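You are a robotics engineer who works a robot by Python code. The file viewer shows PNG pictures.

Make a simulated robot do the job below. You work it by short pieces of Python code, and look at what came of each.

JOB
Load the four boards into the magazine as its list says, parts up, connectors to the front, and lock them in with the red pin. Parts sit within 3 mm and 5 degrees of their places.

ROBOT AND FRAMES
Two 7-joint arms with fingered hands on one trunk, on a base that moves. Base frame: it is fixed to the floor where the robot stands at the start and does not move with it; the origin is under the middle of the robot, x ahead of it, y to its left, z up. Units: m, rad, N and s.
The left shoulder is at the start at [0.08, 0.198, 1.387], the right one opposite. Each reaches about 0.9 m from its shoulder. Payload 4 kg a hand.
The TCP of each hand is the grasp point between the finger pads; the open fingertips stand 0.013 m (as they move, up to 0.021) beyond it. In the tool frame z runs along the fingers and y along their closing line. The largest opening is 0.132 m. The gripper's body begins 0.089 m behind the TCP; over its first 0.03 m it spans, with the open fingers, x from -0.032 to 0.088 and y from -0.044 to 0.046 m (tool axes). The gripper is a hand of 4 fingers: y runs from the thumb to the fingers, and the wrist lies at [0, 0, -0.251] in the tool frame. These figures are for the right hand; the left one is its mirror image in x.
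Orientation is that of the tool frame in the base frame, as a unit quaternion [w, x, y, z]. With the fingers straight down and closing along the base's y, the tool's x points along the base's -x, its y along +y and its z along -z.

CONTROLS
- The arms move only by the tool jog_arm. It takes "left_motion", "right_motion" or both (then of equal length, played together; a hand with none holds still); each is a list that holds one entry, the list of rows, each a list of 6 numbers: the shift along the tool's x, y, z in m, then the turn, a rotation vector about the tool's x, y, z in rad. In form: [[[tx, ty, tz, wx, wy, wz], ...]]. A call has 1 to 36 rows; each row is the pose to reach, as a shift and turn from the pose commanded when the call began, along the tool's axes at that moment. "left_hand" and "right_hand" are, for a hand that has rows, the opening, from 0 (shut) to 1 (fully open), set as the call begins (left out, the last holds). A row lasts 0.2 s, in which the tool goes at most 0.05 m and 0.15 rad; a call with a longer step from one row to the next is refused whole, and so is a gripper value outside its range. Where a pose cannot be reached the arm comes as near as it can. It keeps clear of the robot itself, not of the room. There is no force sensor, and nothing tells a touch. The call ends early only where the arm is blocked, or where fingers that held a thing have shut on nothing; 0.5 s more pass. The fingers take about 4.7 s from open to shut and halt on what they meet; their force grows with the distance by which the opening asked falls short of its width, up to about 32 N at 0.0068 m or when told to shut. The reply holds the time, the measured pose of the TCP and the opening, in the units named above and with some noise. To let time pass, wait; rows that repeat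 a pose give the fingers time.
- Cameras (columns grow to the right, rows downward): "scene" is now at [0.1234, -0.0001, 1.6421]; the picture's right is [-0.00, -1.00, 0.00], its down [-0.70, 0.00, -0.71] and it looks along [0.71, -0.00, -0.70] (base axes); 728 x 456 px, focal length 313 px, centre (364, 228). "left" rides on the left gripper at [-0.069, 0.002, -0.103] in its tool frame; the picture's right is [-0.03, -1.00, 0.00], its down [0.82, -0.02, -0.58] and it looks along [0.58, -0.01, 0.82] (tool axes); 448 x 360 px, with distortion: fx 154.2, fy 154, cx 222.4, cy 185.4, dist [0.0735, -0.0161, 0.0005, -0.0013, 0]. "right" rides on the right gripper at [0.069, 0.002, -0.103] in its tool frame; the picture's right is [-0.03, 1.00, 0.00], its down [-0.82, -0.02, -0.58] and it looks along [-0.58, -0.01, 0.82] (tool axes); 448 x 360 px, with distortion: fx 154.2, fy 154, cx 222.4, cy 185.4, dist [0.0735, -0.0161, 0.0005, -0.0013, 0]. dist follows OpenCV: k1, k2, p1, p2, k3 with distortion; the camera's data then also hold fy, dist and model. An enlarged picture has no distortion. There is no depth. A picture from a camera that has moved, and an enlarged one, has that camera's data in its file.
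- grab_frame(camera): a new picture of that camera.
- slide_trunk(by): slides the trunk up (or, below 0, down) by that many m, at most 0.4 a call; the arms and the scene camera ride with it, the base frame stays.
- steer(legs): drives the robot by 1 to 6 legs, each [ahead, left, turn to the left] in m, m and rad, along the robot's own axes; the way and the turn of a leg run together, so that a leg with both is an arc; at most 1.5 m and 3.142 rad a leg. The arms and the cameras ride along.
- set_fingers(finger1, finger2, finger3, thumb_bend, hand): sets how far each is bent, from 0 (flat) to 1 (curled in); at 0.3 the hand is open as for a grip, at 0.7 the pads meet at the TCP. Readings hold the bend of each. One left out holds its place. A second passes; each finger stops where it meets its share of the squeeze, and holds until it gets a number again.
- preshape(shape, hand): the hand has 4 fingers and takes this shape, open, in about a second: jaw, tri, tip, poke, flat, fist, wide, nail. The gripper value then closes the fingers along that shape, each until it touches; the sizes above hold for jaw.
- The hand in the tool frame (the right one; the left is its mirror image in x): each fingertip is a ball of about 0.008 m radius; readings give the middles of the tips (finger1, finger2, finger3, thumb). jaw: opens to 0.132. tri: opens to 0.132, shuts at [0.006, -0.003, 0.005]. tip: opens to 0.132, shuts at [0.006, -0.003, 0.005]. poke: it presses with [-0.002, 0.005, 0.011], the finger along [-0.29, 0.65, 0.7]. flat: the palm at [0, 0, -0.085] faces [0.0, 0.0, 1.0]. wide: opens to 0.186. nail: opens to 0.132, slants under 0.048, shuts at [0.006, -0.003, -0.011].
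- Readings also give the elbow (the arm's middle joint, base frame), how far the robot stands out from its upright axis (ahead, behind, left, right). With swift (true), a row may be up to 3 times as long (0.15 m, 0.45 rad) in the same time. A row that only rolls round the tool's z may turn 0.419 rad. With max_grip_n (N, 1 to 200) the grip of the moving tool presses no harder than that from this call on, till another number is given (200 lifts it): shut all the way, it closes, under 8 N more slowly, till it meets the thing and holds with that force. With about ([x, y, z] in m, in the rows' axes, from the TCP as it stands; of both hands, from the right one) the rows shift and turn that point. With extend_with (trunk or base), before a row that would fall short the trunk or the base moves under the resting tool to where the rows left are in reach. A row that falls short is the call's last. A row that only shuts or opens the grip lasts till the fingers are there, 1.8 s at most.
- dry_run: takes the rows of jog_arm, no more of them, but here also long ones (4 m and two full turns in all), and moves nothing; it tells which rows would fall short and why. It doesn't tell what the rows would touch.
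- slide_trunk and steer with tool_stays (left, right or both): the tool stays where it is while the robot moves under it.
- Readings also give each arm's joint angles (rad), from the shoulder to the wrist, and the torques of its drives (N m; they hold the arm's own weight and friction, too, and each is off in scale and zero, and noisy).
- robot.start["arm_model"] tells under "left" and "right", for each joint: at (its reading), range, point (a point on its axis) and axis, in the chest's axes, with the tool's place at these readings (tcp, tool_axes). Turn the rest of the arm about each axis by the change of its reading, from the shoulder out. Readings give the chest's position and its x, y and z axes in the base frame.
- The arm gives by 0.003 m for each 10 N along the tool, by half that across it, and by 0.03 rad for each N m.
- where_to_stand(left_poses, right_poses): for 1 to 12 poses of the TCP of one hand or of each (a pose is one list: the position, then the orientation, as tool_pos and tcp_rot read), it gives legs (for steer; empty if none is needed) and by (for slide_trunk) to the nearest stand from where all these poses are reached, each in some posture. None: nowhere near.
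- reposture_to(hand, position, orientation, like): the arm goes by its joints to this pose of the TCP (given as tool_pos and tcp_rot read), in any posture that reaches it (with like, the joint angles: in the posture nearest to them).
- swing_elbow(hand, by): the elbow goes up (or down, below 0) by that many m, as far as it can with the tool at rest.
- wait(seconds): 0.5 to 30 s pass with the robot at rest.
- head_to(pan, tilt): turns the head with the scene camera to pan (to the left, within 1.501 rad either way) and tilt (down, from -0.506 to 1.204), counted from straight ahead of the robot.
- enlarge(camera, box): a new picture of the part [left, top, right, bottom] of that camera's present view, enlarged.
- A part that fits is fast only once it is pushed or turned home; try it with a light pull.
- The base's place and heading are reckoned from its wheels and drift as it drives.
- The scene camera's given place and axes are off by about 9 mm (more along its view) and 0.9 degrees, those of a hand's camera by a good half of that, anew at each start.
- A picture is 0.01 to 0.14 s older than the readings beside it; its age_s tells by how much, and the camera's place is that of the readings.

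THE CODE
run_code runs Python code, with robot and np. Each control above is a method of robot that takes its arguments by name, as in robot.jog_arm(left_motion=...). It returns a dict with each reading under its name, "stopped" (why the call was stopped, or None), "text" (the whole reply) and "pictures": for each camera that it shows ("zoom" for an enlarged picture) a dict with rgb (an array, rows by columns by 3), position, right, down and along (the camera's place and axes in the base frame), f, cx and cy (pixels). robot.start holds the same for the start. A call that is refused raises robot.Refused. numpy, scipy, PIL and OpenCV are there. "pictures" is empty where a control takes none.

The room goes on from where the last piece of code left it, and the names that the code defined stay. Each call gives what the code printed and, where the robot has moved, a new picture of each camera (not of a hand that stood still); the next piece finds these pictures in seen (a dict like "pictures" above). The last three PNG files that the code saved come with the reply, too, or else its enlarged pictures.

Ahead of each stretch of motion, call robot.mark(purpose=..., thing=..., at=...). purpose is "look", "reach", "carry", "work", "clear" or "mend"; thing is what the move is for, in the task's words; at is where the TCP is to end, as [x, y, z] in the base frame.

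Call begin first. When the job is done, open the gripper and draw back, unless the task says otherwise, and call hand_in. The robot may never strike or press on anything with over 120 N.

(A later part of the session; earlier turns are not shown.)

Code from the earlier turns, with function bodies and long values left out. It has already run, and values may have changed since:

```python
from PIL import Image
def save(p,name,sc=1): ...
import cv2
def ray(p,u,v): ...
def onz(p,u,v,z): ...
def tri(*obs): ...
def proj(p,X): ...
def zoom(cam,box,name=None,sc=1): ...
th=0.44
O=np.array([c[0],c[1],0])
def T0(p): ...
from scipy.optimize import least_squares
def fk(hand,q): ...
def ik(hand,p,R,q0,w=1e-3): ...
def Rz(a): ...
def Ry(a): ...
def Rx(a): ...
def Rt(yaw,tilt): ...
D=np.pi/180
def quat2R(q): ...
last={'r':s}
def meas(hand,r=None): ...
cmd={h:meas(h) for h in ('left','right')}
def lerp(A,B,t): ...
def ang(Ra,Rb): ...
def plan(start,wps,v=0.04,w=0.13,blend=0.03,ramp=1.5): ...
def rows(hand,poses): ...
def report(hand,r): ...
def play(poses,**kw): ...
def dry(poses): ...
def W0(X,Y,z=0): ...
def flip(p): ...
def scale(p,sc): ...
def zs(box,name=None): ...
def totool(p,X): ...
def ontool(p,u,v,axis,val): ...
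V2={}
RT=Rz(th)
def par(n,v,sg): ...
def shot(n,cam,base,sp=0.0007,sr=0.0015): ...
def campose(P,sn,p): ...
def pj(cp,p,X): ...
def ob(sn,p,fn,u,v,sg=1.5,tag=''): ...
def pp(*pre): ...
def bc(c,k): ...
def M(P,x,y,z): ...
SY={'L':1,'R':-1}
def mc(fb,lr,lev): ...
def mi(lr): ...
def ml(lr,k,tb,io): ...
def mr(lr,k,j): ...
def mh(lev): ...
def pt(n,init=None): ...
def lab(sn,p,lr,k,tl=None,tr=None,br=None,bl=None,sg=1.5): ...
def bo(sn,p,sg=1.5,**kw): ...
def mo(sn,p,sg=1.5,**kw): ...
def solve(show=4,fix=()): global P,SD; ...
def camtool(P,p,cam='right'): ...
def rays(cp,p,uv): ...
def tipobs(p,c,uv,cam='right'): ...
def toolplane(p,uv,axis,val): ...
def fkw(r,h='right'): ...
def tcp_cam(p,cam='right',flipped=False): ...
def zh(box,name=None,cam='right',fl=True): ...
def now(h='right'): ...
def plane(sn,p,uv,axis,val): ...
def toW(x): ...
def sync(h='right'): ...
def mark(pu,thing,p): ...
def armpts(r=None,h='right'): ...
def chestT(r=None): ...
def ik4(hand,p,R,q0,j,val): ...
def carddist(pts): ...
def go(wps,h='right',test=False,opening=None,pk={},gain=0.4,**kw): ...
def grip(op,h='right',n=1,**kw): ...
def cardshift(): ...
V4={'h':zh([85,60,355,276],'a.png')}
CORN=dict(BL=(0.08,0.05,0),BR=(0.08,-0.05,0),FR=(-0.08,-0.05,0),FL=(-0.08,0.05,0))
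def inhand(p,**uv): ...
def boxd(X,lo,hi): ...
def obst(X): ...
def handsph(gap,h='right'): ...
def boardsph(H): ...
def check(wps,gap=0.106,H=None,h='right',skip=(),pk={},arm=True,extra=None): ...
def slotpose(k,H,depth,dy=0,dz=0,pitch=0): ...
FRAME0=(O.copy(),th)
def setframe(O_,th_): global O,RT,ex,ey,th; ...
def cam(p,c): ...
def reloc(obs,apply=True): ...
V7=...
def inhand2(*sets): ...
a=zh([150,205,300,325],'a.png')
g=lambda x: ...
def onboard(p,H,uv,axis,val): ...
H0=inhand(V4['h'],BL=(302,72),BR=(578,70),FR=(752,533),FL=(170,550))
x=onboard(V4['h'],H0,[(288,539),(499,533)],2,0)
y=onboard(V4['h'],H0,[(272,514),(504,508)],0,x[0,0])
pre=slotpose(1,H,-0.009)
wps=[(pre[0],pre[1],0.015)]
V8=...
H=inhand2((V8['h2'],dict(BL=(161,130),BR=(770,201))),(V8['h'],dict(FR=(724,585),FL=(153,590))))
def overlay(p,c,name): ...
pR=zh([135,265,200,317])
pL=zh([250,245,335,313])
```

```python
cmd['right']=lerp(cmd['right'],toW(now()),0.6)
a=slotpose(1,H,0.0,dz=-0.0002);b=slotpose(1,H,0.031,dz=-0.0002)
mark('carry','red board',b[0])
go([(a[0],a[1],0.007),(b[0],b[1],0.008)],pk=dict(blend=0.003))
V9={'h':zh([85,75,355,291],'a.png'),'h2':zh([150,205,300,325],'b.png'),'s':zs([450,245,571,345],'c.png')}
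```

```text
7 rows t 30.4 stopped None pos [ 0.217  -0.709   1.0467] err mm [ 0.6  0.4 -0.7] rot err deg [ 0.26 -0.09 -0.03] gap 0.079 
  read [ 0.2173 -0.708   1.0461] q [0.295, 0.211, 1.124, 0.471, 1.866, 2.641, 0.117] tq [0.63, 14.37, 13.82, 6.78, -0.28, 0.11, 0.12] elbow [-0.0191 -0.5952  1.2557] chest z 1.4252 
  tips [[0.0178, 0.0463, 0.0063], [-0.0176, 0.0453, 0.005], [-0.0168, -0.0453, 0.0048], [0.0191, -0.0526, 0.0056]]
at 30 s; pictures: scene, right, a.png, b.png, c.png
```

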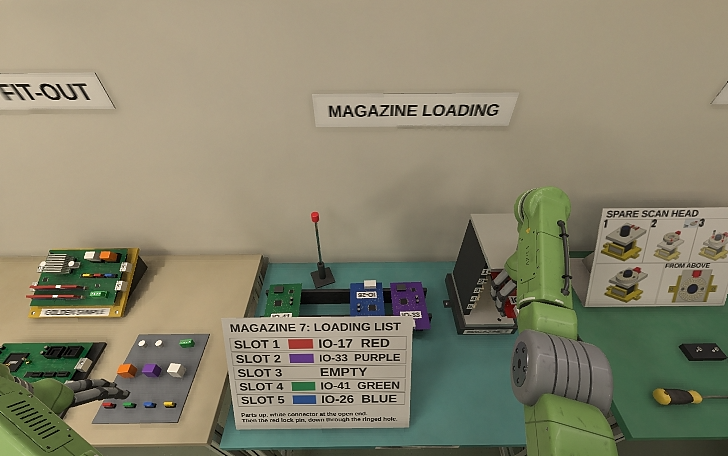

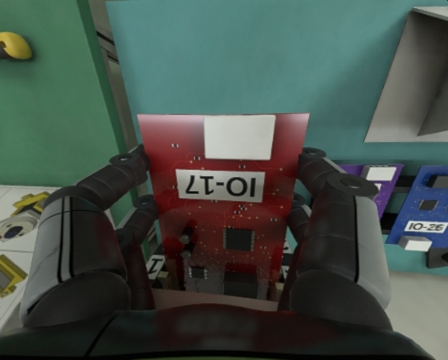

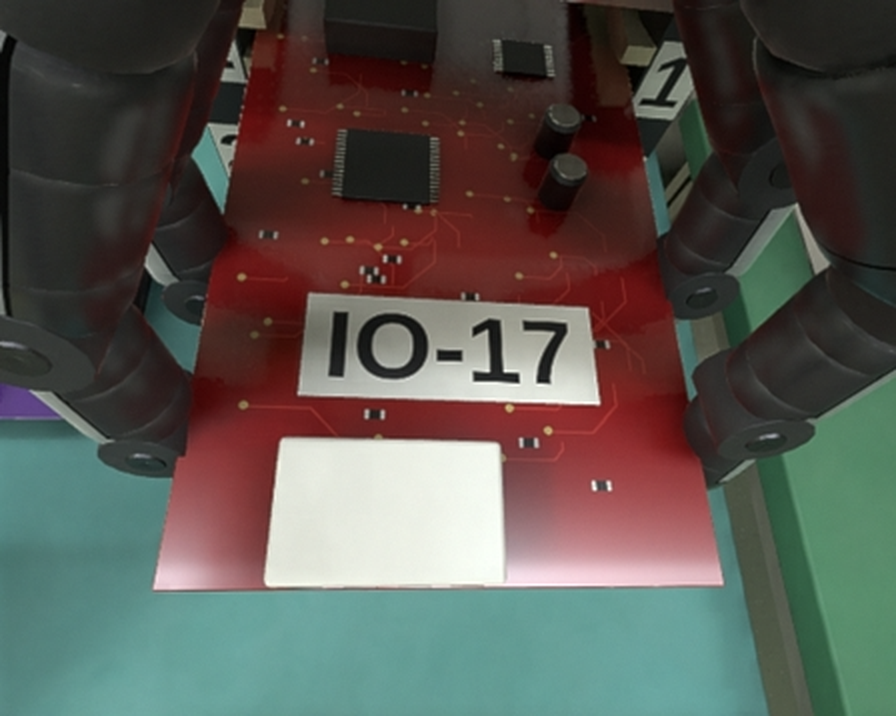

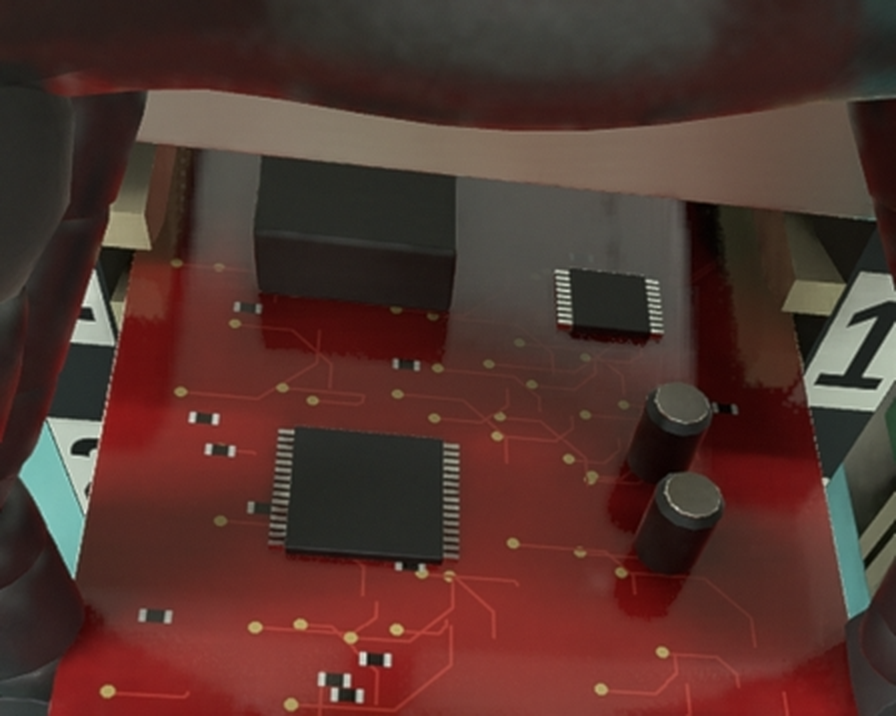

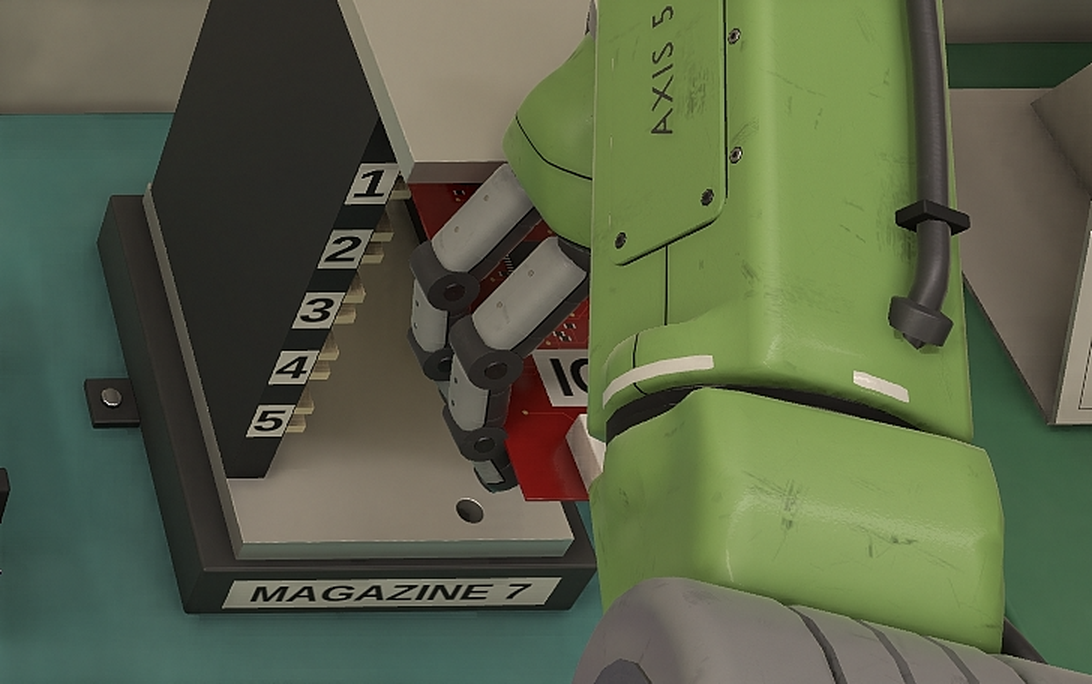

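```python
def pivot(H,a,x=-0.033):
    c=H[0]+H[1]@[x,0,0];R=H[1]@Ry(a);return c-R@np.array([x,0,0]),R
H1=pivot(H,5*D);H2=pivot(H,16*D)
a=slotpose(1,H1,0.033,dz=-0.0002);b=slotpose(1,H2,0.048,dz=-0.0002);print(a[0],b)
wps=[(a[0],a[1],0.006),(b[0],b[1],0.006)]
check(wps,gap=0.09,pk=dict(w=0.06))
go(wps,pk=dict(w=0.06),max_grip_n=6)
V9={'h':zh([85,75,355,291],'a.png'),'h2':zh([150,205,300,325],'b.png'),'s':zs([450,245,571,345],'c.png')}
```

```text
[ 0.2196 -0.7094  1.0472] (array([ 0.2372, -0.7094,  1.0471]), array([[-0.9988,  0.0096,  0.047 ],
       [ 0.0045,  0.9943, -0.1062],
       [-0.0478, -0.1058, -0.9932]]))
clearances {'hand-top': (0.0064, 7)} of 7 q end [0.32 0.03 1.05 0.88 2.12 2.42 0.3 ]
7 rows t 32.1 stopped None pos [ 0.2362 -0.7087  1.0464] err mm [-1.   0.7 -0.7] rot err deg [-0.01  0.13  0.01] gap 0.0843 
  read [ 0.2375 -0.707   1.0469] q [0.321, 0.028, 1.056, 0.894, 2.11, 2.44, 0.29] tq [0.85, 13.8, 14.11, 6.9, -0.06, -0.09, 0.21] elbow [-0.0613 -0.5912  1.2102] chest z 1.4252 
  tips [[0.0181, 0.0475, 0.006], [-0.018, 0.0489, 0.006], [-0.0182, -0.0476, 0.0065], [0.0192, -0.0525, 0.0062]]
at 32 s; pictures: scene, right, a.png, b.png, c.png
```

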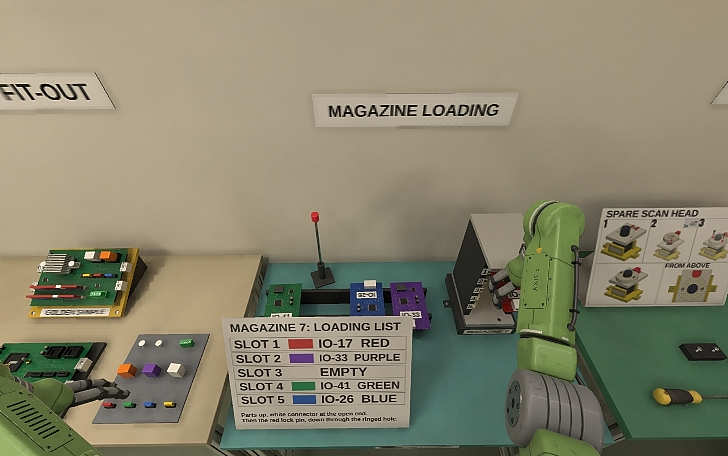

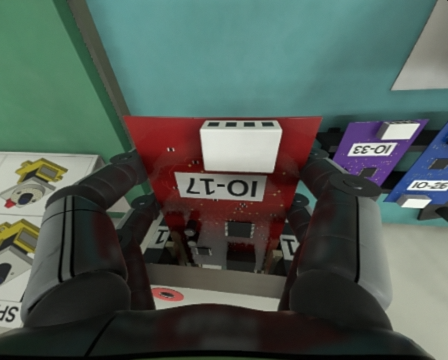

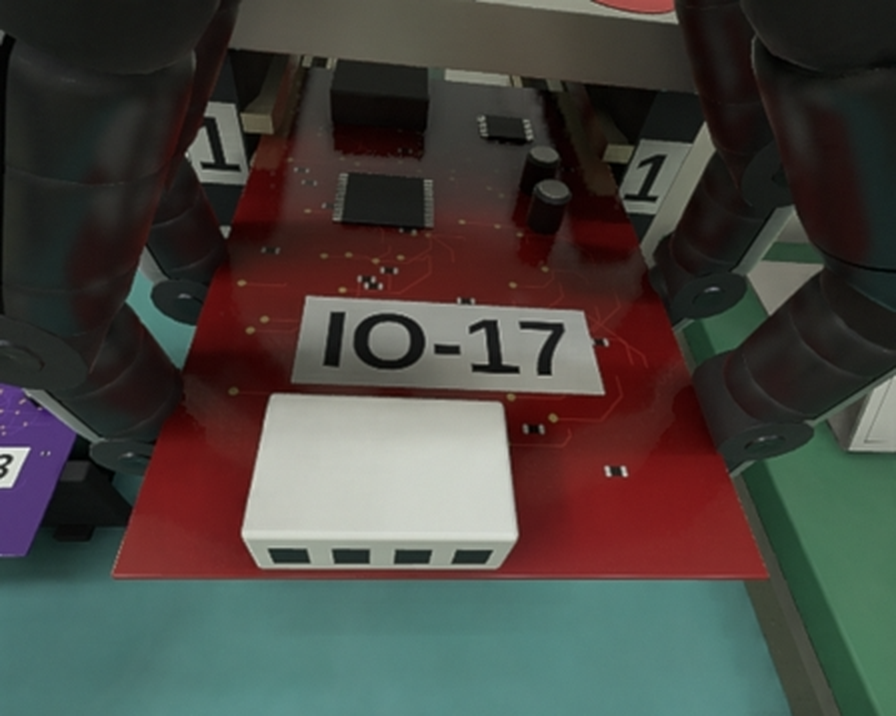

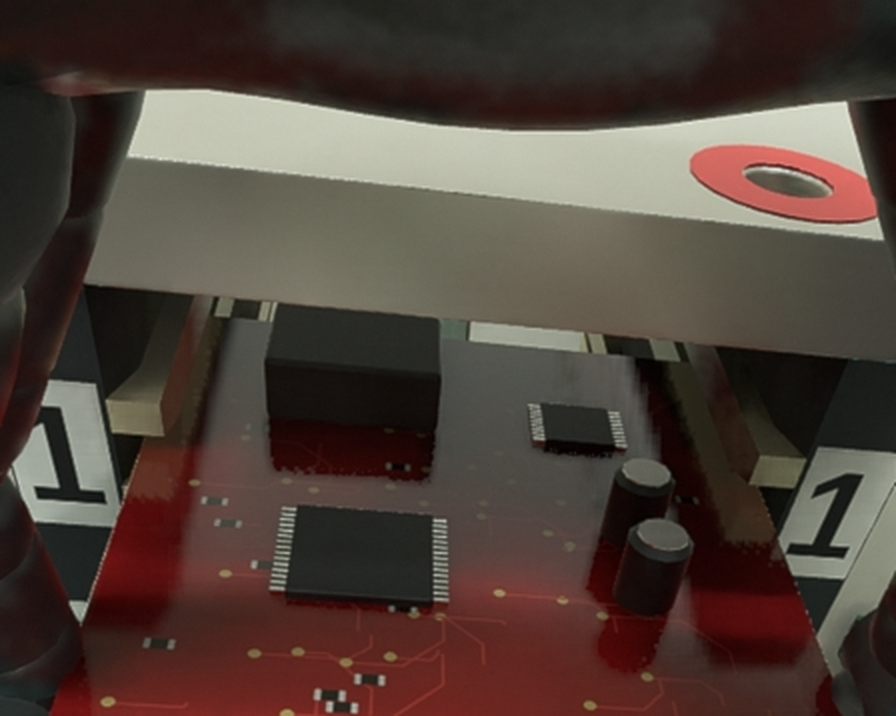

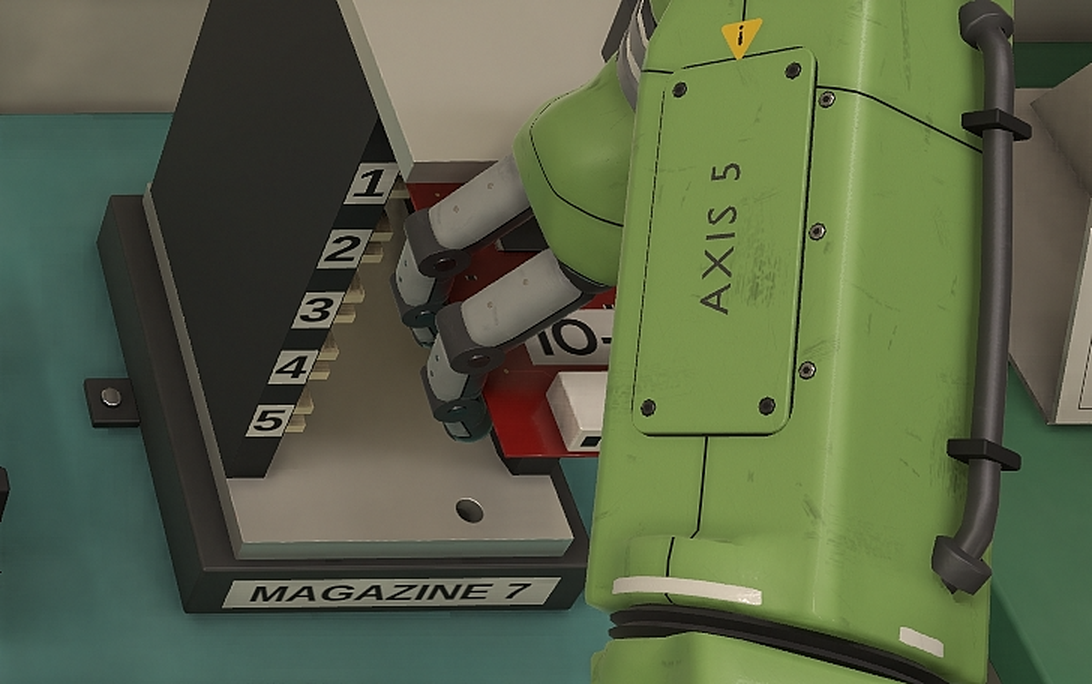

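```python
def check(wps,gap=0.106,H=None,h='right',skip=(),pk={},arm=True,extra=None,start=None,q0=None,dc=np.zeros(3)):
    st=cmd[h] if start is None else toW(start)
    ps=plan(st,[toW(x) for x in wps],**pk);ps=[st]+ps;best={};Q=[];E=0
    c0,Rc=chestT();c0=c0+dc;q=np.array(last['r'][h+'_joint angles']) if q0 is None else np.array(q0)
    for i in range(len(ps)-1):
        for t in(0.33,0.66,1):
            p,R=lerp(ps[i],ps[i+1],t);p=T0(p);R=RT.T@R
            parts={'hand':handsph(gap,h)}
            if H is not None:parts['board']=boardsph(H)
            if extra is not None:parts['load']=extra
            parts={k:np.c_[S[:,:3]@R.T+p,S[:,3]] for k,S in parts.items()}
            if arm and t==1:
                q,e=ik(h,Rc.T@(p-c0),Rc.T@R,q);a=fk(h,q)[2]@Rc.T+c0;Q.append(q);E=max(E,e)
                parts['arm']=np.array([np.r_[a[4]+(a[5]-a[4])*u,0.045] for u in np.linspace(-0.3,1,14)])
            for k,S in parts.items():
                for n,d in obst(S[:,:3]).items():
                    v=(d-S[:,3]).min()
                    if n not in skip and v<best.get((k,n),(0.03,))[0]:best[(k,n)]=(round(v,4),i+1)
    print('clearances',{f'{k[0]}-{k[1]}':(float(v[0]),v[1]) for k,v in best.items()},'of',len(ps)-1,'\n  q end',q.round(2),'min',np.min(Q,0).round(2),'max',np.max(Q,0).round(2),'ikerr',round(E,4));return q
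TIP=np.array([-0.018,0,0.005])
def pushpose(k,front,tilt,dz=0.0065,dy=0.010,yaw=0):
    """far fingertips on the connector when the board's front edge is at `front` (from the mouth)"""
    R=Rt(yaw*D,tilt*D);return M(P,front+0.0012-0.008,dy,(3-k)*P['Mp']+dz)-R@TIP,R
mark('clear','red board',now()[0])
grip(0.87)
V10={'h':zh([85,75,355,291],'a.png')}
for tl,yw in((50,0),(50,15),(55,15)):
    check([pushpose(1,-0.125,15),pushpose(1,-0.05,42,yaw=yw),pushpose(1,-0.008,tl,yaw=yw)],gap=0.0)
```

```text
grip t 33.6 None gap 0.1151 [[0.0184, 0.0646, 0.0064], [-0.0181, 0.0652, 0.0049], [-0.018, -0.0663, 0.0057], [0.0193, -0.0661, 0.0063]] [ 0.2359 -0.7082  1.047 ]
clearances {'hand-top': (0.0063, 9), 'hand-wallL': (0.0299, 9)} of 9 
  q end [ 0.42  0.2  -0.21  2.2   2.86  1.7   0.73] min [ 0.34 -0.42 -0.21  0.96  2.14  1.7   0.23] max [0.52 0.2  1.16 2.23 2.86 2.46 0.73] ikerr 0.031
clearances {'hand-top': (-0.0012, 9)} of 9 
  q end [ 0.5   0.34 -0.21  2.13  2.86  2.04  0.32] min [ 0.34 -0.41 -0.21  0.96  2.14  2.04  0.2 ] max [0.6  0.34 1.16 2.18 2.86 2.46 0.32] ikerr 0.0619
clearances {'hand-top': (0.0023, 10)} of 10 
  q end [ 0.48  0.31 -0.21  2.17  2.86  1.98  0.39] min [ 0.34 -0.41 -0.21  0.96  2.14  1.98  0.2 ] max [0.61 0.31 1.16 2.19 2.86 2.46 0.39] ikerr 0.0842
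at 34 s; pictures: scene, right, a.png
```

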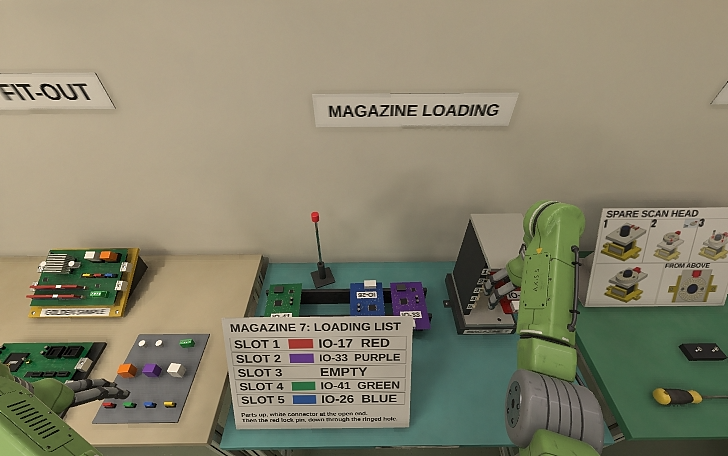

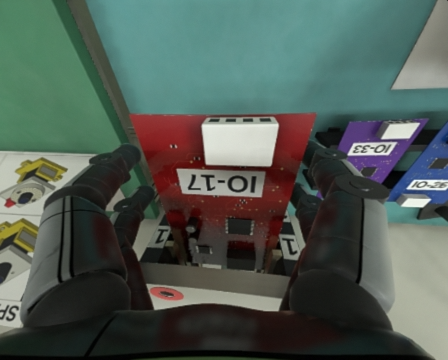

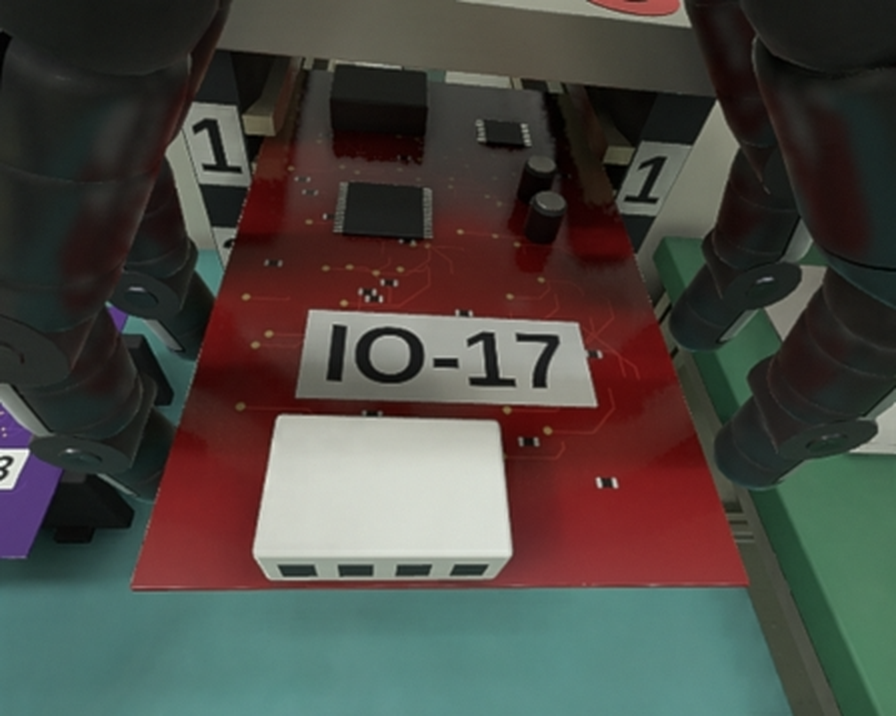

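```python
x=onboard(V4['h'],H0,[(323,294),(578,287),(596,367),(313,374)],2,0);print(x)
for k,v in zip(('lBL','lBR','lFR','lFL'),x):CORN[k]=tuple(v)
Hs=inhand2((V10['h'],dict(FR=(749,585),FL=(131,588),lBL=(309,310),lBR=(580,323),lFR=(597,407),lFL=(296,398))))
def pushpose(k,front,tilt,side=0,dz=0.0065,dy=0.010,yaw=0):
    R=Rx(side*D)@Rt(yaw*D,tilt*D);return M(P,front+0.0012-0.008,dy,(3-k)*P['Mp']+dz)-R@TIP,R
for tl,sd,yw,dz in((46,0,0,0),(48,-10,0,0),(48,-20,0,0),(50,-12,-8,0),(50,-20,-8,0),(50,-10,0,-0.05),(50,0,0,-0.1)):
    print(tl,sd,yw,dz)
    check([pushpose(1,-0.125,15,-6),pushpose(1,-0.05,tl-10,sd,yaw=yw),pushpose(1,-0.008,tl,sd,yaw=yw)],gap=0.0,dc=np.array([0,0,dz]))
```

```text
[[-0.0241  0.0305  0.    ]
 [-0.0233 -0.0304  0.    ]
 [-0.0458 -0.03    0.    ]
 [-0.046   0.0301  0.    ]]
in hand [-0.0324  0.0013 -0.0103] [6.6  0.45 0.27] res [ 0.3  0.6  0.1 -0.  -0.4  0.2 -1.1 -0.7 -0.1  0.2  0.9 -0.5] 
 world [ 0.2679 -0.706   1.0586] [ 0.42 -2.3  -0.07]
   BL [46.6 51.2 82. ]
   BR [ 46.5 -48.8  81.3]
   FR [-113.4  -48.6   74.8]
   FL [-113.3   51.4   75.6]
   lBL [-57.4  31.9  77.7]
   lBR [-56.7 -29.   77.3]
   lFR [-79.1 -28.6  76.4]
   lFL [-79.4  31.5  76.8]
46 0 0 0
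clearances {'hand-top': (0.004, 8), 'hand-wallL': (0.0299, 8)} of 8 
  q end [ 0.45  0.24 -0.21  2.17  2.86  1.78  0.67] min [ 0.33 -0.42 -0.21  0.97  2.13  1.78  0.25] max [0.5  0.24 1.16 2.18 2.86 2.43 0.67] ikerr 0.0164
48 -10 0 0
clearances {'hand-top': (0.0045, 9), 'hand-wallL': (0.03, 9)} of 9 
  q end [ 0.41  0.16 -0.2   2.19  2.86  1.57  0.66] min [ 0.33 -0.45 -0.2   0.96  2.13  1.57  0.26] max [0.42 0.16 1.16 2.19 2.86 2.43 0.66] ikerr 0.0038
48 -20 0 0
clearances {'hand-top': (0.0039, 9)} of 9 
  q end [ 0.35 -0.38  0.71  1.66  2.81  1.3   0.71] min [ 0.33 -0.46  0.71  0.96  2.13  1.3   0.25] max [ 0.4  -0.04  1.16  1.7   2.81  2.43  0.71] ikerr 0.0
50 -12 -8 0
clearances {'hand-top': (0.0058, 9), 'hand-wallL': (0.0297, 9)} of 9 
  q end [ 0.33 -0.38  0.67  1.69  2.82  1.25  0.94] min [ 0.33 -0.46  0.67  0.96  2.13  1.25  0.25] max [ 0.41 -0.05  1.16  1.73  2.82  2.43  0.94] ikerr 0.0
50 -20 -8 0
clearances {'hand-top': (0.0057, 9), 'hand-wallL': (0.03, 9)} of 9 
  q end [ 0.27 -0.39  0.65  1.7   2.69  1.17  0.97] min [ 0.27 -0.47  0.65  0.97  2.13  1.17  0.25] max [ 0.4  -0.05  1.16  1.74  2.69  2.43  0.97] ikerr 0.0
50 -10 0 -0.05
clearances {'hand-top': (0.0052, 9), 'hand-wallL': (0.03, 9)} of 9 
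  q end [ 0.43 -0.05  0.28  2.02  2.86  1.66  0.62] min [ 0.33 -0.46  0.28  0.85  2.02  1.63  0.14] max [ 0.43 -0.04  1.35  2.02  2.86  2.58  0.62] ikerr 0.0001
50 0 0 -0.1
clearances {'hand-top': (0.0063, 9), 'hand-wallL': (0.0299, 9)} of 9 
  q end [0.5  0.18 0.11 2.15 2.86 1.99 0.6 ] min [ 0.33 -0.47  0.11  0.66  1.93  1.97  0.05] max [0.52 0.18 1.59 2.15 2.86 2.68 0.6 ] ikerr 0.0001
at 34 s; pictures: none, as the robot has not moved
```

```python
st=pushpose(1,-0.128,14,-6,dz=0.002,dy=0.011)
p,R=now()
back=(np.array([0.148,p[1]+0.001,1.055]),Rx(-6*D)@Rt(0,6*D))
wps=[pushpose(1,-0.112,18,-7,dz=0.002,dy=0.011)+(0.008,),pushpose(1,-0.07,32,-12,dz=0.006,dy=0.011,yaw=-3)+(0.013,),pushpose(1,-0.04,43,-16,dy=0.011,yaw=-4)+(0.012,),pushpose(1,-0.018,50,-18,dy=0.011,yaw=-5)+(0.008,)]
check([back,st]+wps,gap=0.003)
if go([back,st]+wps,test=True):
    mark('reach','red board',st[0])
    r=go([back+(0.03,)])
    if not r['stopped']:
        r=go([st+(0.0025,)],opening=0.02)
        grip(0.02)
        zh([60,60,390,324],'a.png')
```

```text
clearances {'hand-top': (0.0098, 15)} of 15 
  q end [ 0.33 -0.42  0.67  1.72  2.8   1.22  0.85] min [ 0.33 -0.48  0.67  0.93  2.09  1.22  0.17] max [ 0.42 -0.03  1.24  1.73  2.8   2.48  0.85] ikerr 0.0
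15 rows: every row is in reach

5 rows t 35.1 stopped None pos [ 0.1493 -0.7061  1.0559] err mm [1.3 1.1 0.9] rot err deg [-0.35 -0.11 -0.02] gap 0.1151 
  read [ 0.15   -0.7062  1.056 ] q [0.401, -0.412, 1.279, 1.208, 2.084, 2.513, 0.147] tq [-0.06, 9.13, 13.19, 6.33, -0.18, 0.07, 0.14] elbow [-0.1389 -0.5688  1.1857] chest z 1.4242 
  tips [[0.0184, 0.0646, 0.0064], [-0.0181, 0.0652, 0.0049], [-0.018, -0.0663, 0.0057], [0.0193, -0.0661, 0.0063]]
7 rows t 37.0 stopped None pos [ 0.1479 -0.6969  1.0625] err mm [ 0.1 -0.6 -0.3] rot err deg [-0.01  0.02 -0.17] gap 0.0667 
  read [ 0.149  -0.6958  1.0632] q [0.417, -0.487, 1.19, 1.44, 2.238, 2.396, 0.239] tq [0.88, 8.09, 12.43, 6.18, -0.1, 0.05, 0.13] elbow [-0.1654 -0.5602  1.1719] chest z 1.4242 
  tips [[0.018, 0.0404, 0.0052], [-0.0177, 0.0377, 0.0051], [-0.018, -0.0379, 0.005], [0.019, -0.0444, 0.0048]]
grip t 38.5 None gap 0.0225 [[0.0178, 0.0172, 0.005], [-0.018, 0.0164, 0.0044], [-0.0181, -0.0158, 0.0052], [0.0184, -0.0214, 0.0055]] [ 0.1478 -0.6969  1.0625]
at 39 s; pictures: scene, right, a.png
```

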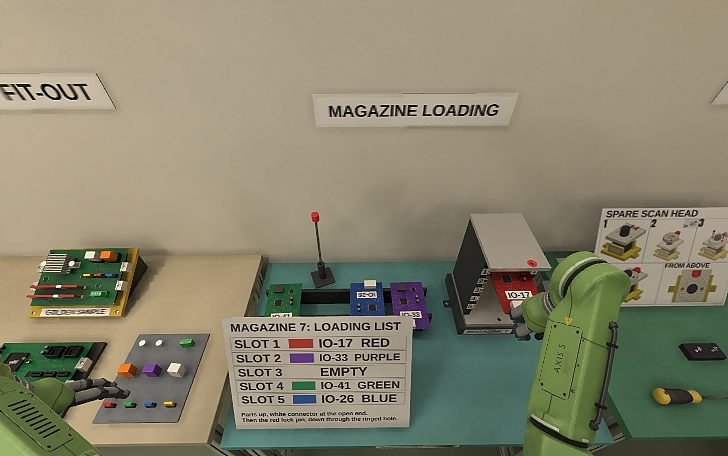

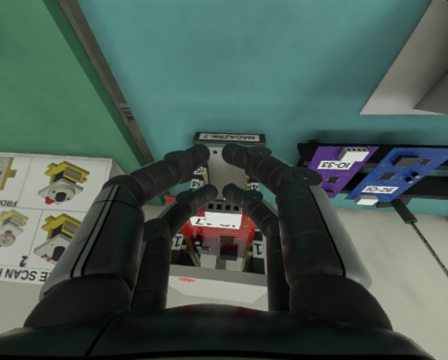

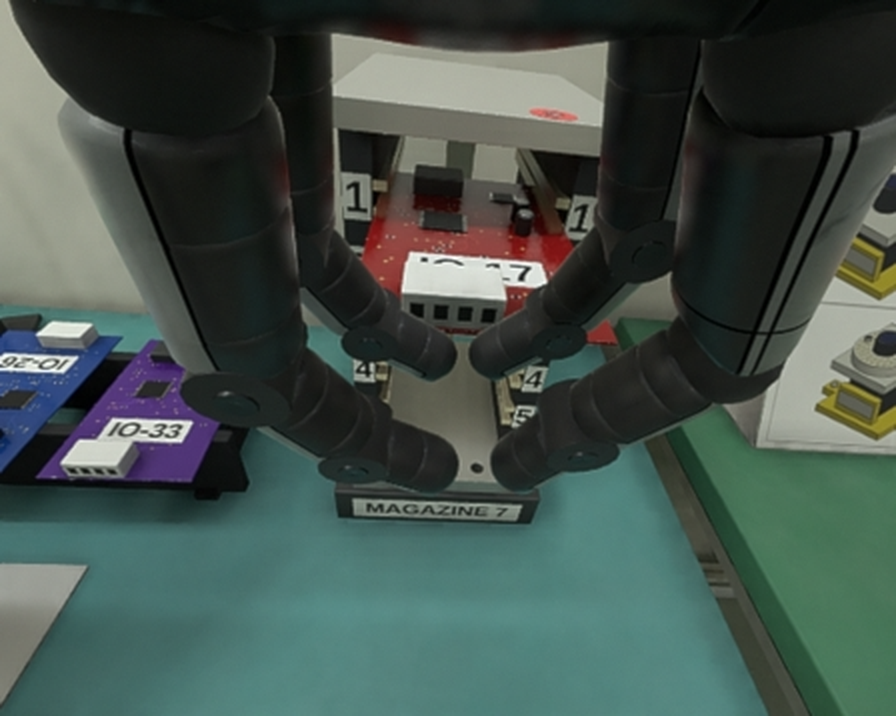

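```python
p=zh([60,60,390,324])
print(toolplane(p,[(352,469),(582,457)],0,0.028),toolplane(p,[(234,403)],0,0.0295),toolplane(p,[(368,344),(560,342)],0,-0.008),toolplane(p,[(646,252)],0,-0.0065))
def handsph(gap,h='right'):
    S=[];y=gap/2+0.008;u=np.clip((y-0.009)/(0.065-0.009),0,1.2)
    dj=np.array([0.0275,-0.010])*(1-u)+u*np.array([0.065,-0.019]);mj=np.array([0.040,-0.043])*(1-u)+u*np.array([0.057,-0.052]);tp=np.array([y,0.005]);kn=np.array([0.028,-0.095])
    J=[(tp,0.0083),((tp+dj)/2,0.0085),(dj,0.0105),((dj+mj)/2,0.0105),(mj,0.0125),(mj*.75+kn*.25,0.012),(mj*.5+kn*.5,0.012),(mj*.25+kn*.75,0.013)]
    for sx in(-0.018,0.018):
        for sy in(-1,1):
            for (yy,z),r_ in J:S.append((sx,sy*yy,z,r_))
            for z in(-0.10,-0.115,-0.13):
                for yy in(0.01,0.03):S.append((sx,sy*yy,z,0.017))
    S+=[(0,0,z,0.038) for z in(-0.15,-0.17,-0.19)]+[(0,0,-0.22,0.046),(0,0,-0.251,0.055)]
    sg=1 if h=='right' else -1
    S+=[(sg*0.074,0,-0.108,0.016),(sg*0.05,0,-0.125,0.012)]
    return np.array(S)
for tl,sd,yw in((50,-18,-5),(54,-12,-10),(56,-12,-14),(56,-18,-10),(60,-15,-15)):
    print(tl,sd,yw);check(wps[:2]+[pushpose(1,-0.04,tl-7,sd,dy=0.011,yaw=yw),pushpose(1,-0.008,tl,sd,dy=0.011,yaw=yw)],gap=0.003)
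```

```text
[[ 0.028   0.0254 -0.0152]
 [ 0.028  -0.0225 -0.0189]] [[ 0.0295  0.0379 -0.0444]] [[-0.008   0.0258 -0.013 ]
 [-0.008  -0.0251 -0.0126]] [[-0.0065 -0.0366 -0.0432]]
50 -18 -5
clearances {'hand-top': (0.0015, 10), 'hand-wallL': (0.0163, 10)} of 10 
  q end [ 0.32 -0.39  0.67  1.69  2.79  1.22  0.86] min [ 0.32 -0.48  0.67  1.45  2.25  1.22  0.25] max [ 0.42 -0.39  1.18  1.73  2.79  2.38  0.86] ikerr 0.0
54 -12 -10
clearances {'hand-top': (0.007, 10), 'hand-wallL': (0.0144, 10)} of 10 
  q end [ 0.32 -0.4   0.63  1.71  2.84  1.11  1.02] min [ 0.32 -0.48  0.63  1.45  2.25  1.11  0.25] max [ 0.42 -0.4   1.17  1.76  2.84  2.38  1.02] ikerr 0.0
56 -12 -14
clearances {'hand-top': (0.0083, 10), 'hand-wallL': (0.0126, 10)} of 10 
  q end [ 0.28 -0.41  0.6   1.72  2.76  1.03  1.18] min [ 0.28 -0.48  0.6   1.45  2.26  1.03  0.25] max [ 0.42 -0.41  1.17  1.78  2.76  2.38  1.18] ikerr 0.0
56 -18 -10
clearances {'hand-top': (0.0058, 10), 'hand-wallL': (0.0146, 10)} of 10 
  q end [ 0.29 -0.42  0.6   1.72  2.79  0.98  1.05] min [ 0.29 -0.48  0.6   1.45  2.26  0.98  0.25] max [ 0.42 -0.42  1.17  1.78  2.79  2.38  1.05] ikerr 0.0
60 -15 -15
clearances {'hand-top': (0.0087, 11), 'hand-wallL': (0.0126, 11)} of 11 
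  q end [ 0.26 -0.42  0.54  1.73  2.73  0.86  1.26] min [ 0.26 -0.49  0.54  1.45  2.26  0.86  0.25] max [ 0.42 -0.42  1.17  1.8   2.73  2.38  1.26] ikerr 0.0
at 39 s; pictures: 162_zoom.png
```

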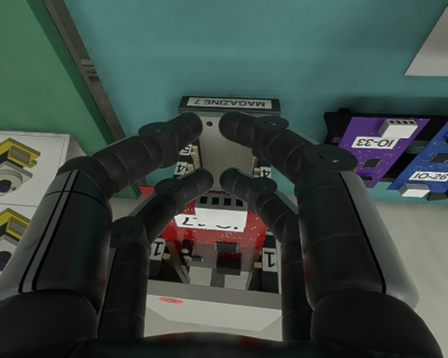

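```python
def pushpose(k,front,tilt,side=0,dz=0.0065,dy=0.010,yaw=0):
    R=Rx(side*D)@Rt(yaw*D,tilt*D);lead=abs((R@[0,0.009,0])[0])
    return M(P,front+0.0012-0.008-lead,dy,(3-k)*P['Mp']+dz)-R@TIP,R
wps=[pushpose(1,-0.112,18,-7,dz=0.0025,dy=0.011)+(0.008,),pushpose(1,-0.07,35,-10,dz=0.007,dy=0.011,yaw=-7)+(0.013,),pushpose(1,-0.04,48,-12,dz=0.008,dy=0.011,yaw=-11)+(0.012,),pushpose(1,-0.015,56,-12,dz=0.008,dy=0.011,yaw=-14)+(0.008,)]
check(wps,gap=0.003)
if go(wps,test=True):
    mark('work','red board',pushpose(1,-0.008,56,-12,dz=0.008,dy=0.011,yaw=-14)[0])
    go(wps)
    V11={'h':zh([100,110,350,310],'a.png'),'s':zs([450,245,571,345],'c.png')};overlay(V11['h'],'right','b.png')
```

```text
clearances {'hand-top': (0.0109, 13), 'hand-wallL': (0.021, 13)} of 13 
  q end [ 0.29 -0.43  0.59  1.76  2.77  1.03  1.17] min [ 0.29 -0.48  0.59  1.45  2.26  1.03  0.25] max [ 0.42 -0.43  1.17  1.78  2.77  2.38  1.17] ikerr 0.0
13 rows: every row is in reach

13 rows t 42.2 stopped None pos [ 0.2626 -0.6966  1.0555] err mm [-0.9 -1.2 -0.2] rot err deg [0.38 0.21 0.32] gap 0.0018 
  read [ 0.2639 -0.6954  1.0577] q [0.293, -0.41, 0.555, 1.792, 2.777, 1.056, 1.145] tq [0.25, 6.33, 10.19, 7.36, -0.18, -0.82, 0.2] elbow [-0.2262 -0.5348  1.1103] chest z 1.4242 
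  tips [[0.018, 0.0087, 0.0051], [-0.0181, 0.009, 0.0058], [-0.0182, -0.0091, 0.0054], [0.0191, -0.0087, 0.0045]]
at 42 s; pictures: scene, right, a.png, c.png, b.png
```

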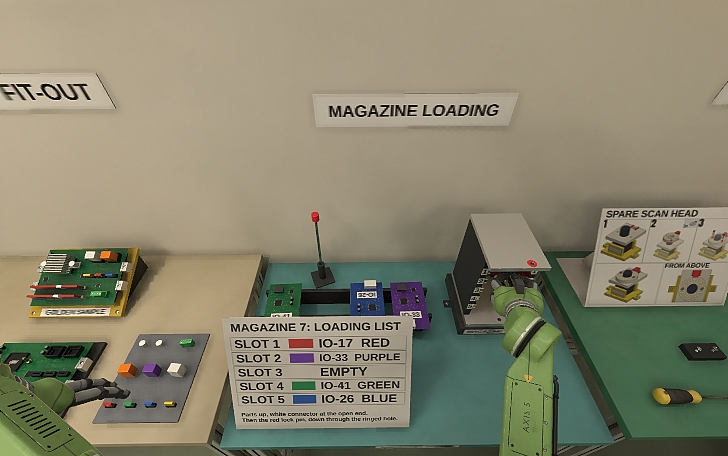

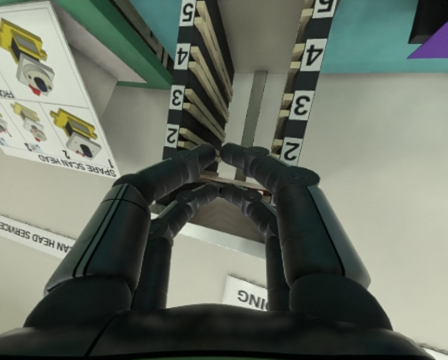

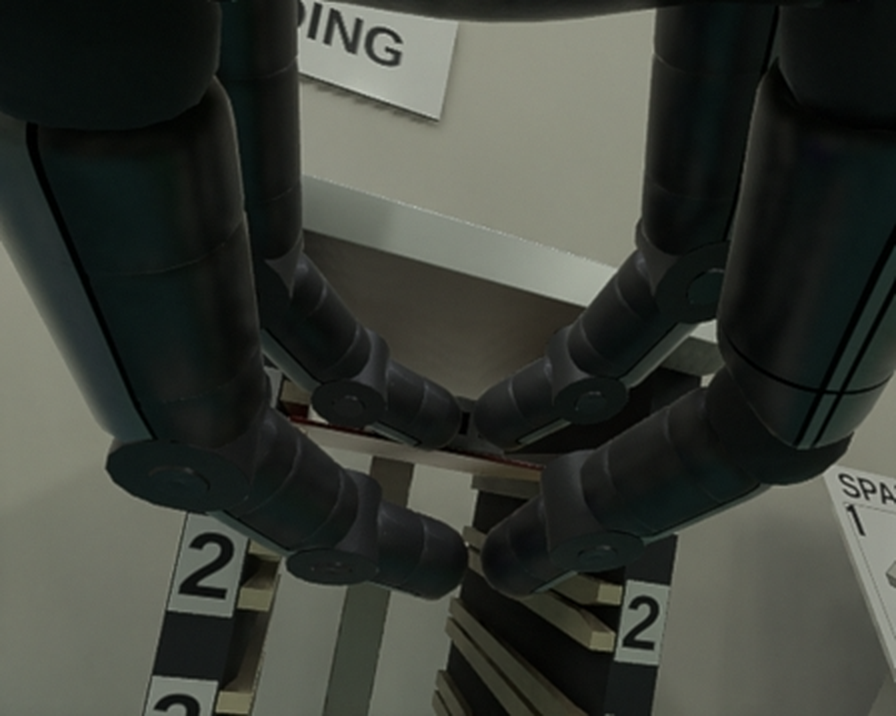

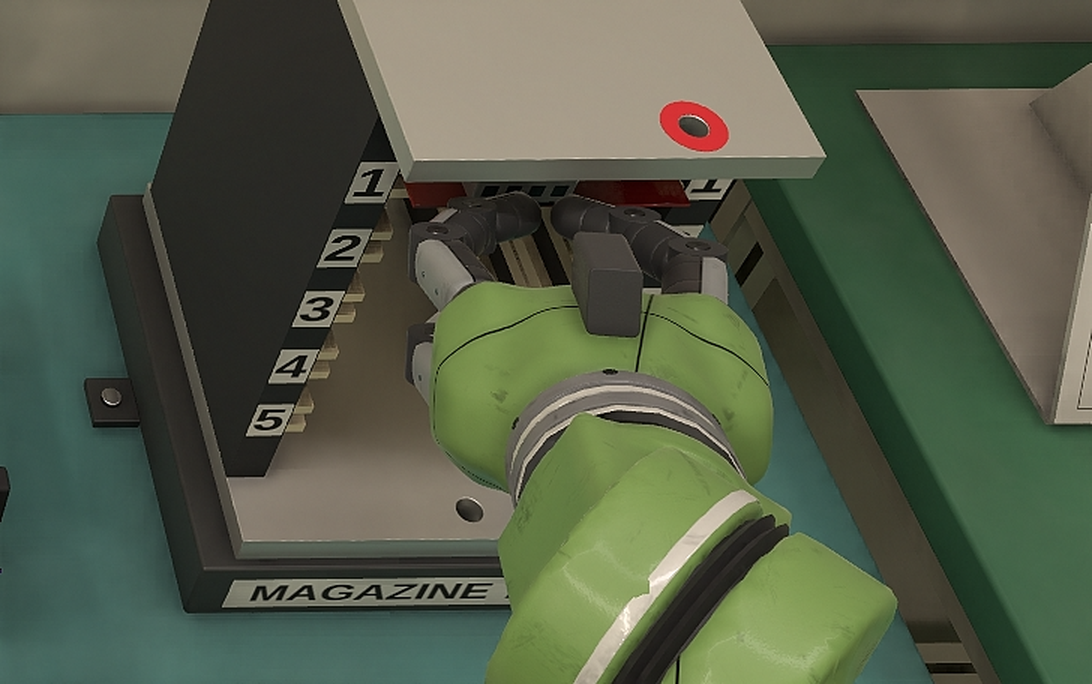

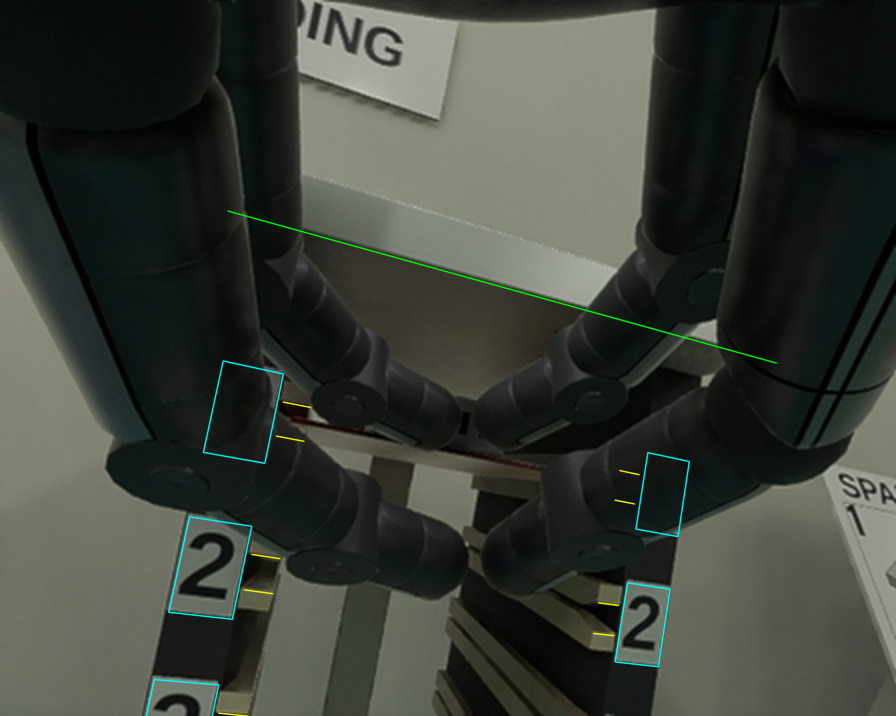

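```python
def pl(p,c,uv,axis,val):
    cp=cam(p,c);d=rays(cp,p,uv);m0=M(P,0,0,0);return ((cp[0]+d*((val+m0[axis]-cp[0][axis])/d[:,axis])[:,None])-m0)
print('front',pl(V11['s'],'scene',[(415,208),(690,205)],2,0.0792)*1000)
tp,tR=now();cp=cam(V11['s'],'scene');cpt=(tR.T@(cp[0]-tp),tR.T@cp[1])
for l_,r_ in(((573,233),(623,234)),((588,270),(642,270)),((588,334),(640,336))):
    f=lambda x:np.r_[pj(cpt,V11['s'],x)-l_,pj(cpt,V11['s'],x*[1,-1,1])-r_]
    r=least_squares(f,[-0.05,0.01,-0.12]);print(r.x,r.fun.round(1))
V11['h2']=zh([195,40,305,150],'a.png');V11['s2']=zs([480,265,560,315],'b.png')
```

```text
front [[-12.6686  49.9337  79.2   ]
 [-12.5225 -49.5722  79.2   ]]
[-0.0521  0.0069 -0.1007] [ 0.1 -1.  -0.1  1. ]
[-0.0524  0.0071 -0.1315] [ 0.1 -1.7 -0.1  1.7]
[-0.0339  0.0068 -0.1355] [ 0.1 -0.9 -0.1  0.9]
at 42 s; pictures: a.png, b.png
```

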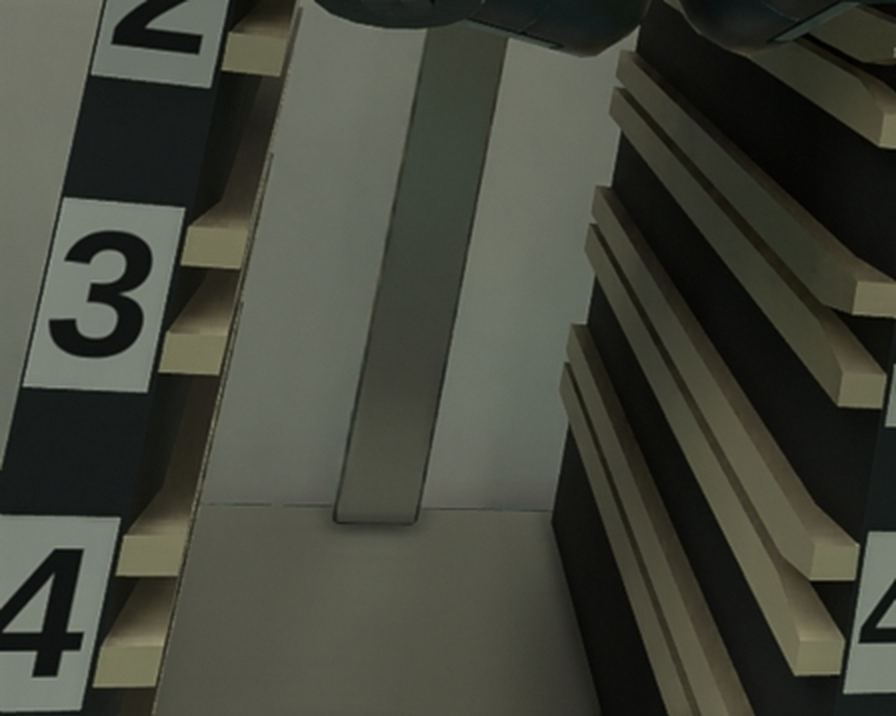

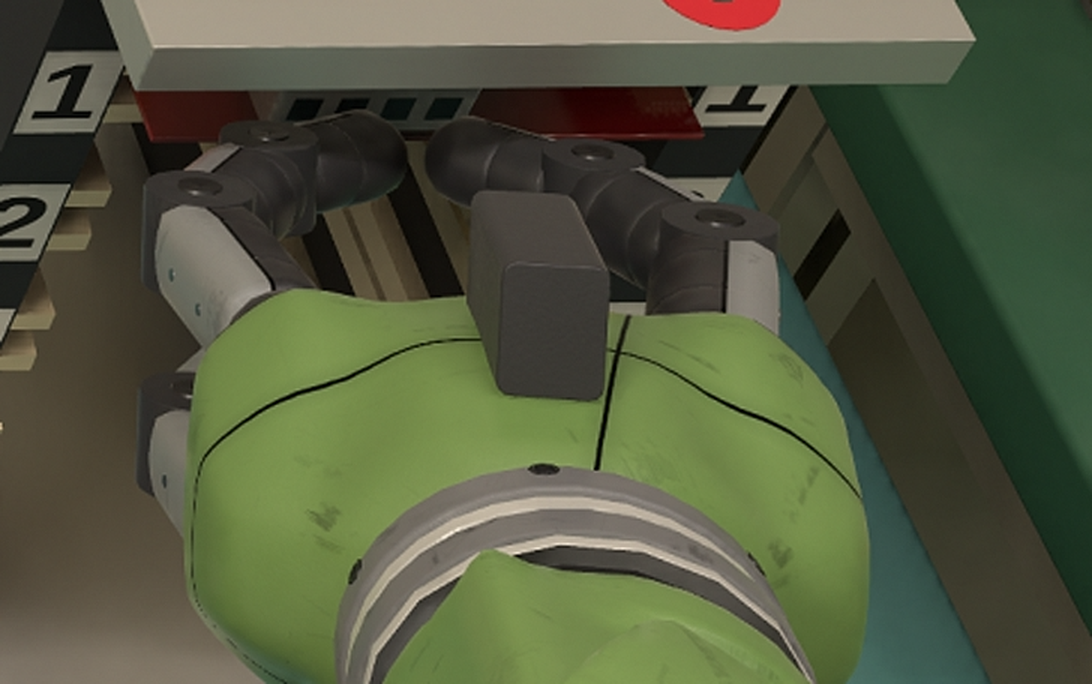

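```python
print('post',pl(V11['h2'],'right',[(334,522),(418,523),(250,505),(500,510),(553,520)],2,P['Mbot'])*1000)
print('rail end',pl(V11['h2'],'right',[(624,51),(618,79),(616,87),(610,115),(598,186),(593,216),(591,225),(585,254),(573,323),(567,354),(565,363),(560,393)],1,-0.0462)*1000)
pa=zh([0,0,448,360],cam='left');q=dict(V2['l']);q.update(f=pa['f'],cx=pa['cx'],cy=pa['cy'])
sv=(O.copy(),th);setframe(*FRAME0);cp=cam(q,'left');setframe(*sv)
R_=Rt(0,5*D);cpt=(R_.T@(cp[0]-[0.2913,-0.2284,0.8868]),R_.T@cp[1]);d=rays(cpt,q,[(27,120),(49,160),(48,119),(68,159)]);print(cpt[0]+d*((0.007-cpt[0][1])/d[:,1])[:,None])
```

```text
post [[ 153.2839   11.0006 -126.7584]
 [ 153.4876  -12.0736 -126.7584]
 [ 159.6924   33.809  -126.7584]
 [ 159.8138  -36.3164 -126.7584]
 [ 155.8497  -51.5143 -126.7584]]
rail end [[151.0805 -46.2     10.067 ]
 [152.0906 -46.2      1.5623]
 [152.6762 -46.2     -0.9506]
 [153.6903 -46.2     -9.4865]
 [152.9173 -46.2    -30.0198]
 [152.5217 -46.2    -38.5785]
 [152.9178 -46.2    -41.3358]
 [153.7376 -46.2    -50.0505]
 [153.3394 -46.2    -69.7001]
 [153.7858 -46.2    -78.7645]
 [154.1804 -46.2    -81.5283]
 [153.7839 -46.2    -89.8467]]
[[-0.051   0.007  -0.1354]
 [-0.0592  0.007  -0.1023]
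 [-0.0363  0.007  -0.1354]
 [-0.0449  0.007  -0.102 ]]
at 42 s; pictures: 172_zoom.png
```

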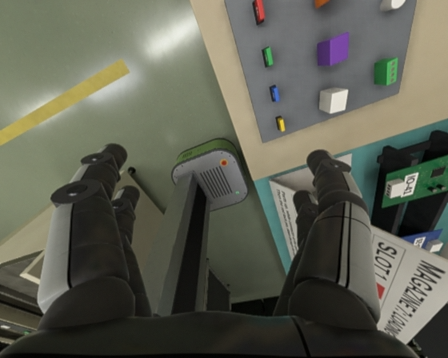

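```python
_hs=handsph
def handsph(gap,h='right'):
    sg=1 if h=='right' else -1
    return np.r_[_hs(gap,h),[(-sg*0.055,0,-0.106,0.006),(-sg*0.052,0,-0.119,0.006),(-sg*0.048,0,-0.131,0.006),(-sg*0.043,0,-0.105,0.006)]]
a=pushpose(1,-0.0062,56,-12,dz=0.008,dy=0.011,yaw=-14)
go([a+(0.004,)])
V12={'s':zs([480,265,560,315],'b.png')}
print(pj(cam(V12['s'],'scene'),V12['s'],np.array([M(P,-0.0066,0.05,0.0792),M(P,-0.0066,-0.05,0.0792),ml('L',1,'b','i')(P),ml('R',1,'b','o')(P)])))
```

```text
4 rows t 43.5 stopped None pos [ 0.2692 -0.6928  1.0549] err mm [-3.1  2.7 -0.8] rot err deg [-0.08 -0.28  0.3 ] gap 0.0021 
  read [ 0.2686 -0.693   1.0547] q [0.276, -0.391, 0.545, 1.772, 2.761, 1.035, 1.169] tq [0.41, 9.17, 12.16, 8.29, 0.1, -1.68, 0.17] elbow [-0.2219 -0.5362  1.1079] chest z 1.4244 
  tips [[0.018, 0.0087, 0.0051], [-0.0177, 0.0065, 0.0028], [-0.0182, -0.0091, 0.0054], [0.0191, -0.0087, 0.0045]]
[[141.8802 111.6498]
 [688.9699 106.3146]
 [ 90.6206 123.3423]
 [760.0082 116.8064]]
at 43 s; pictures: scene, right, b.png
```

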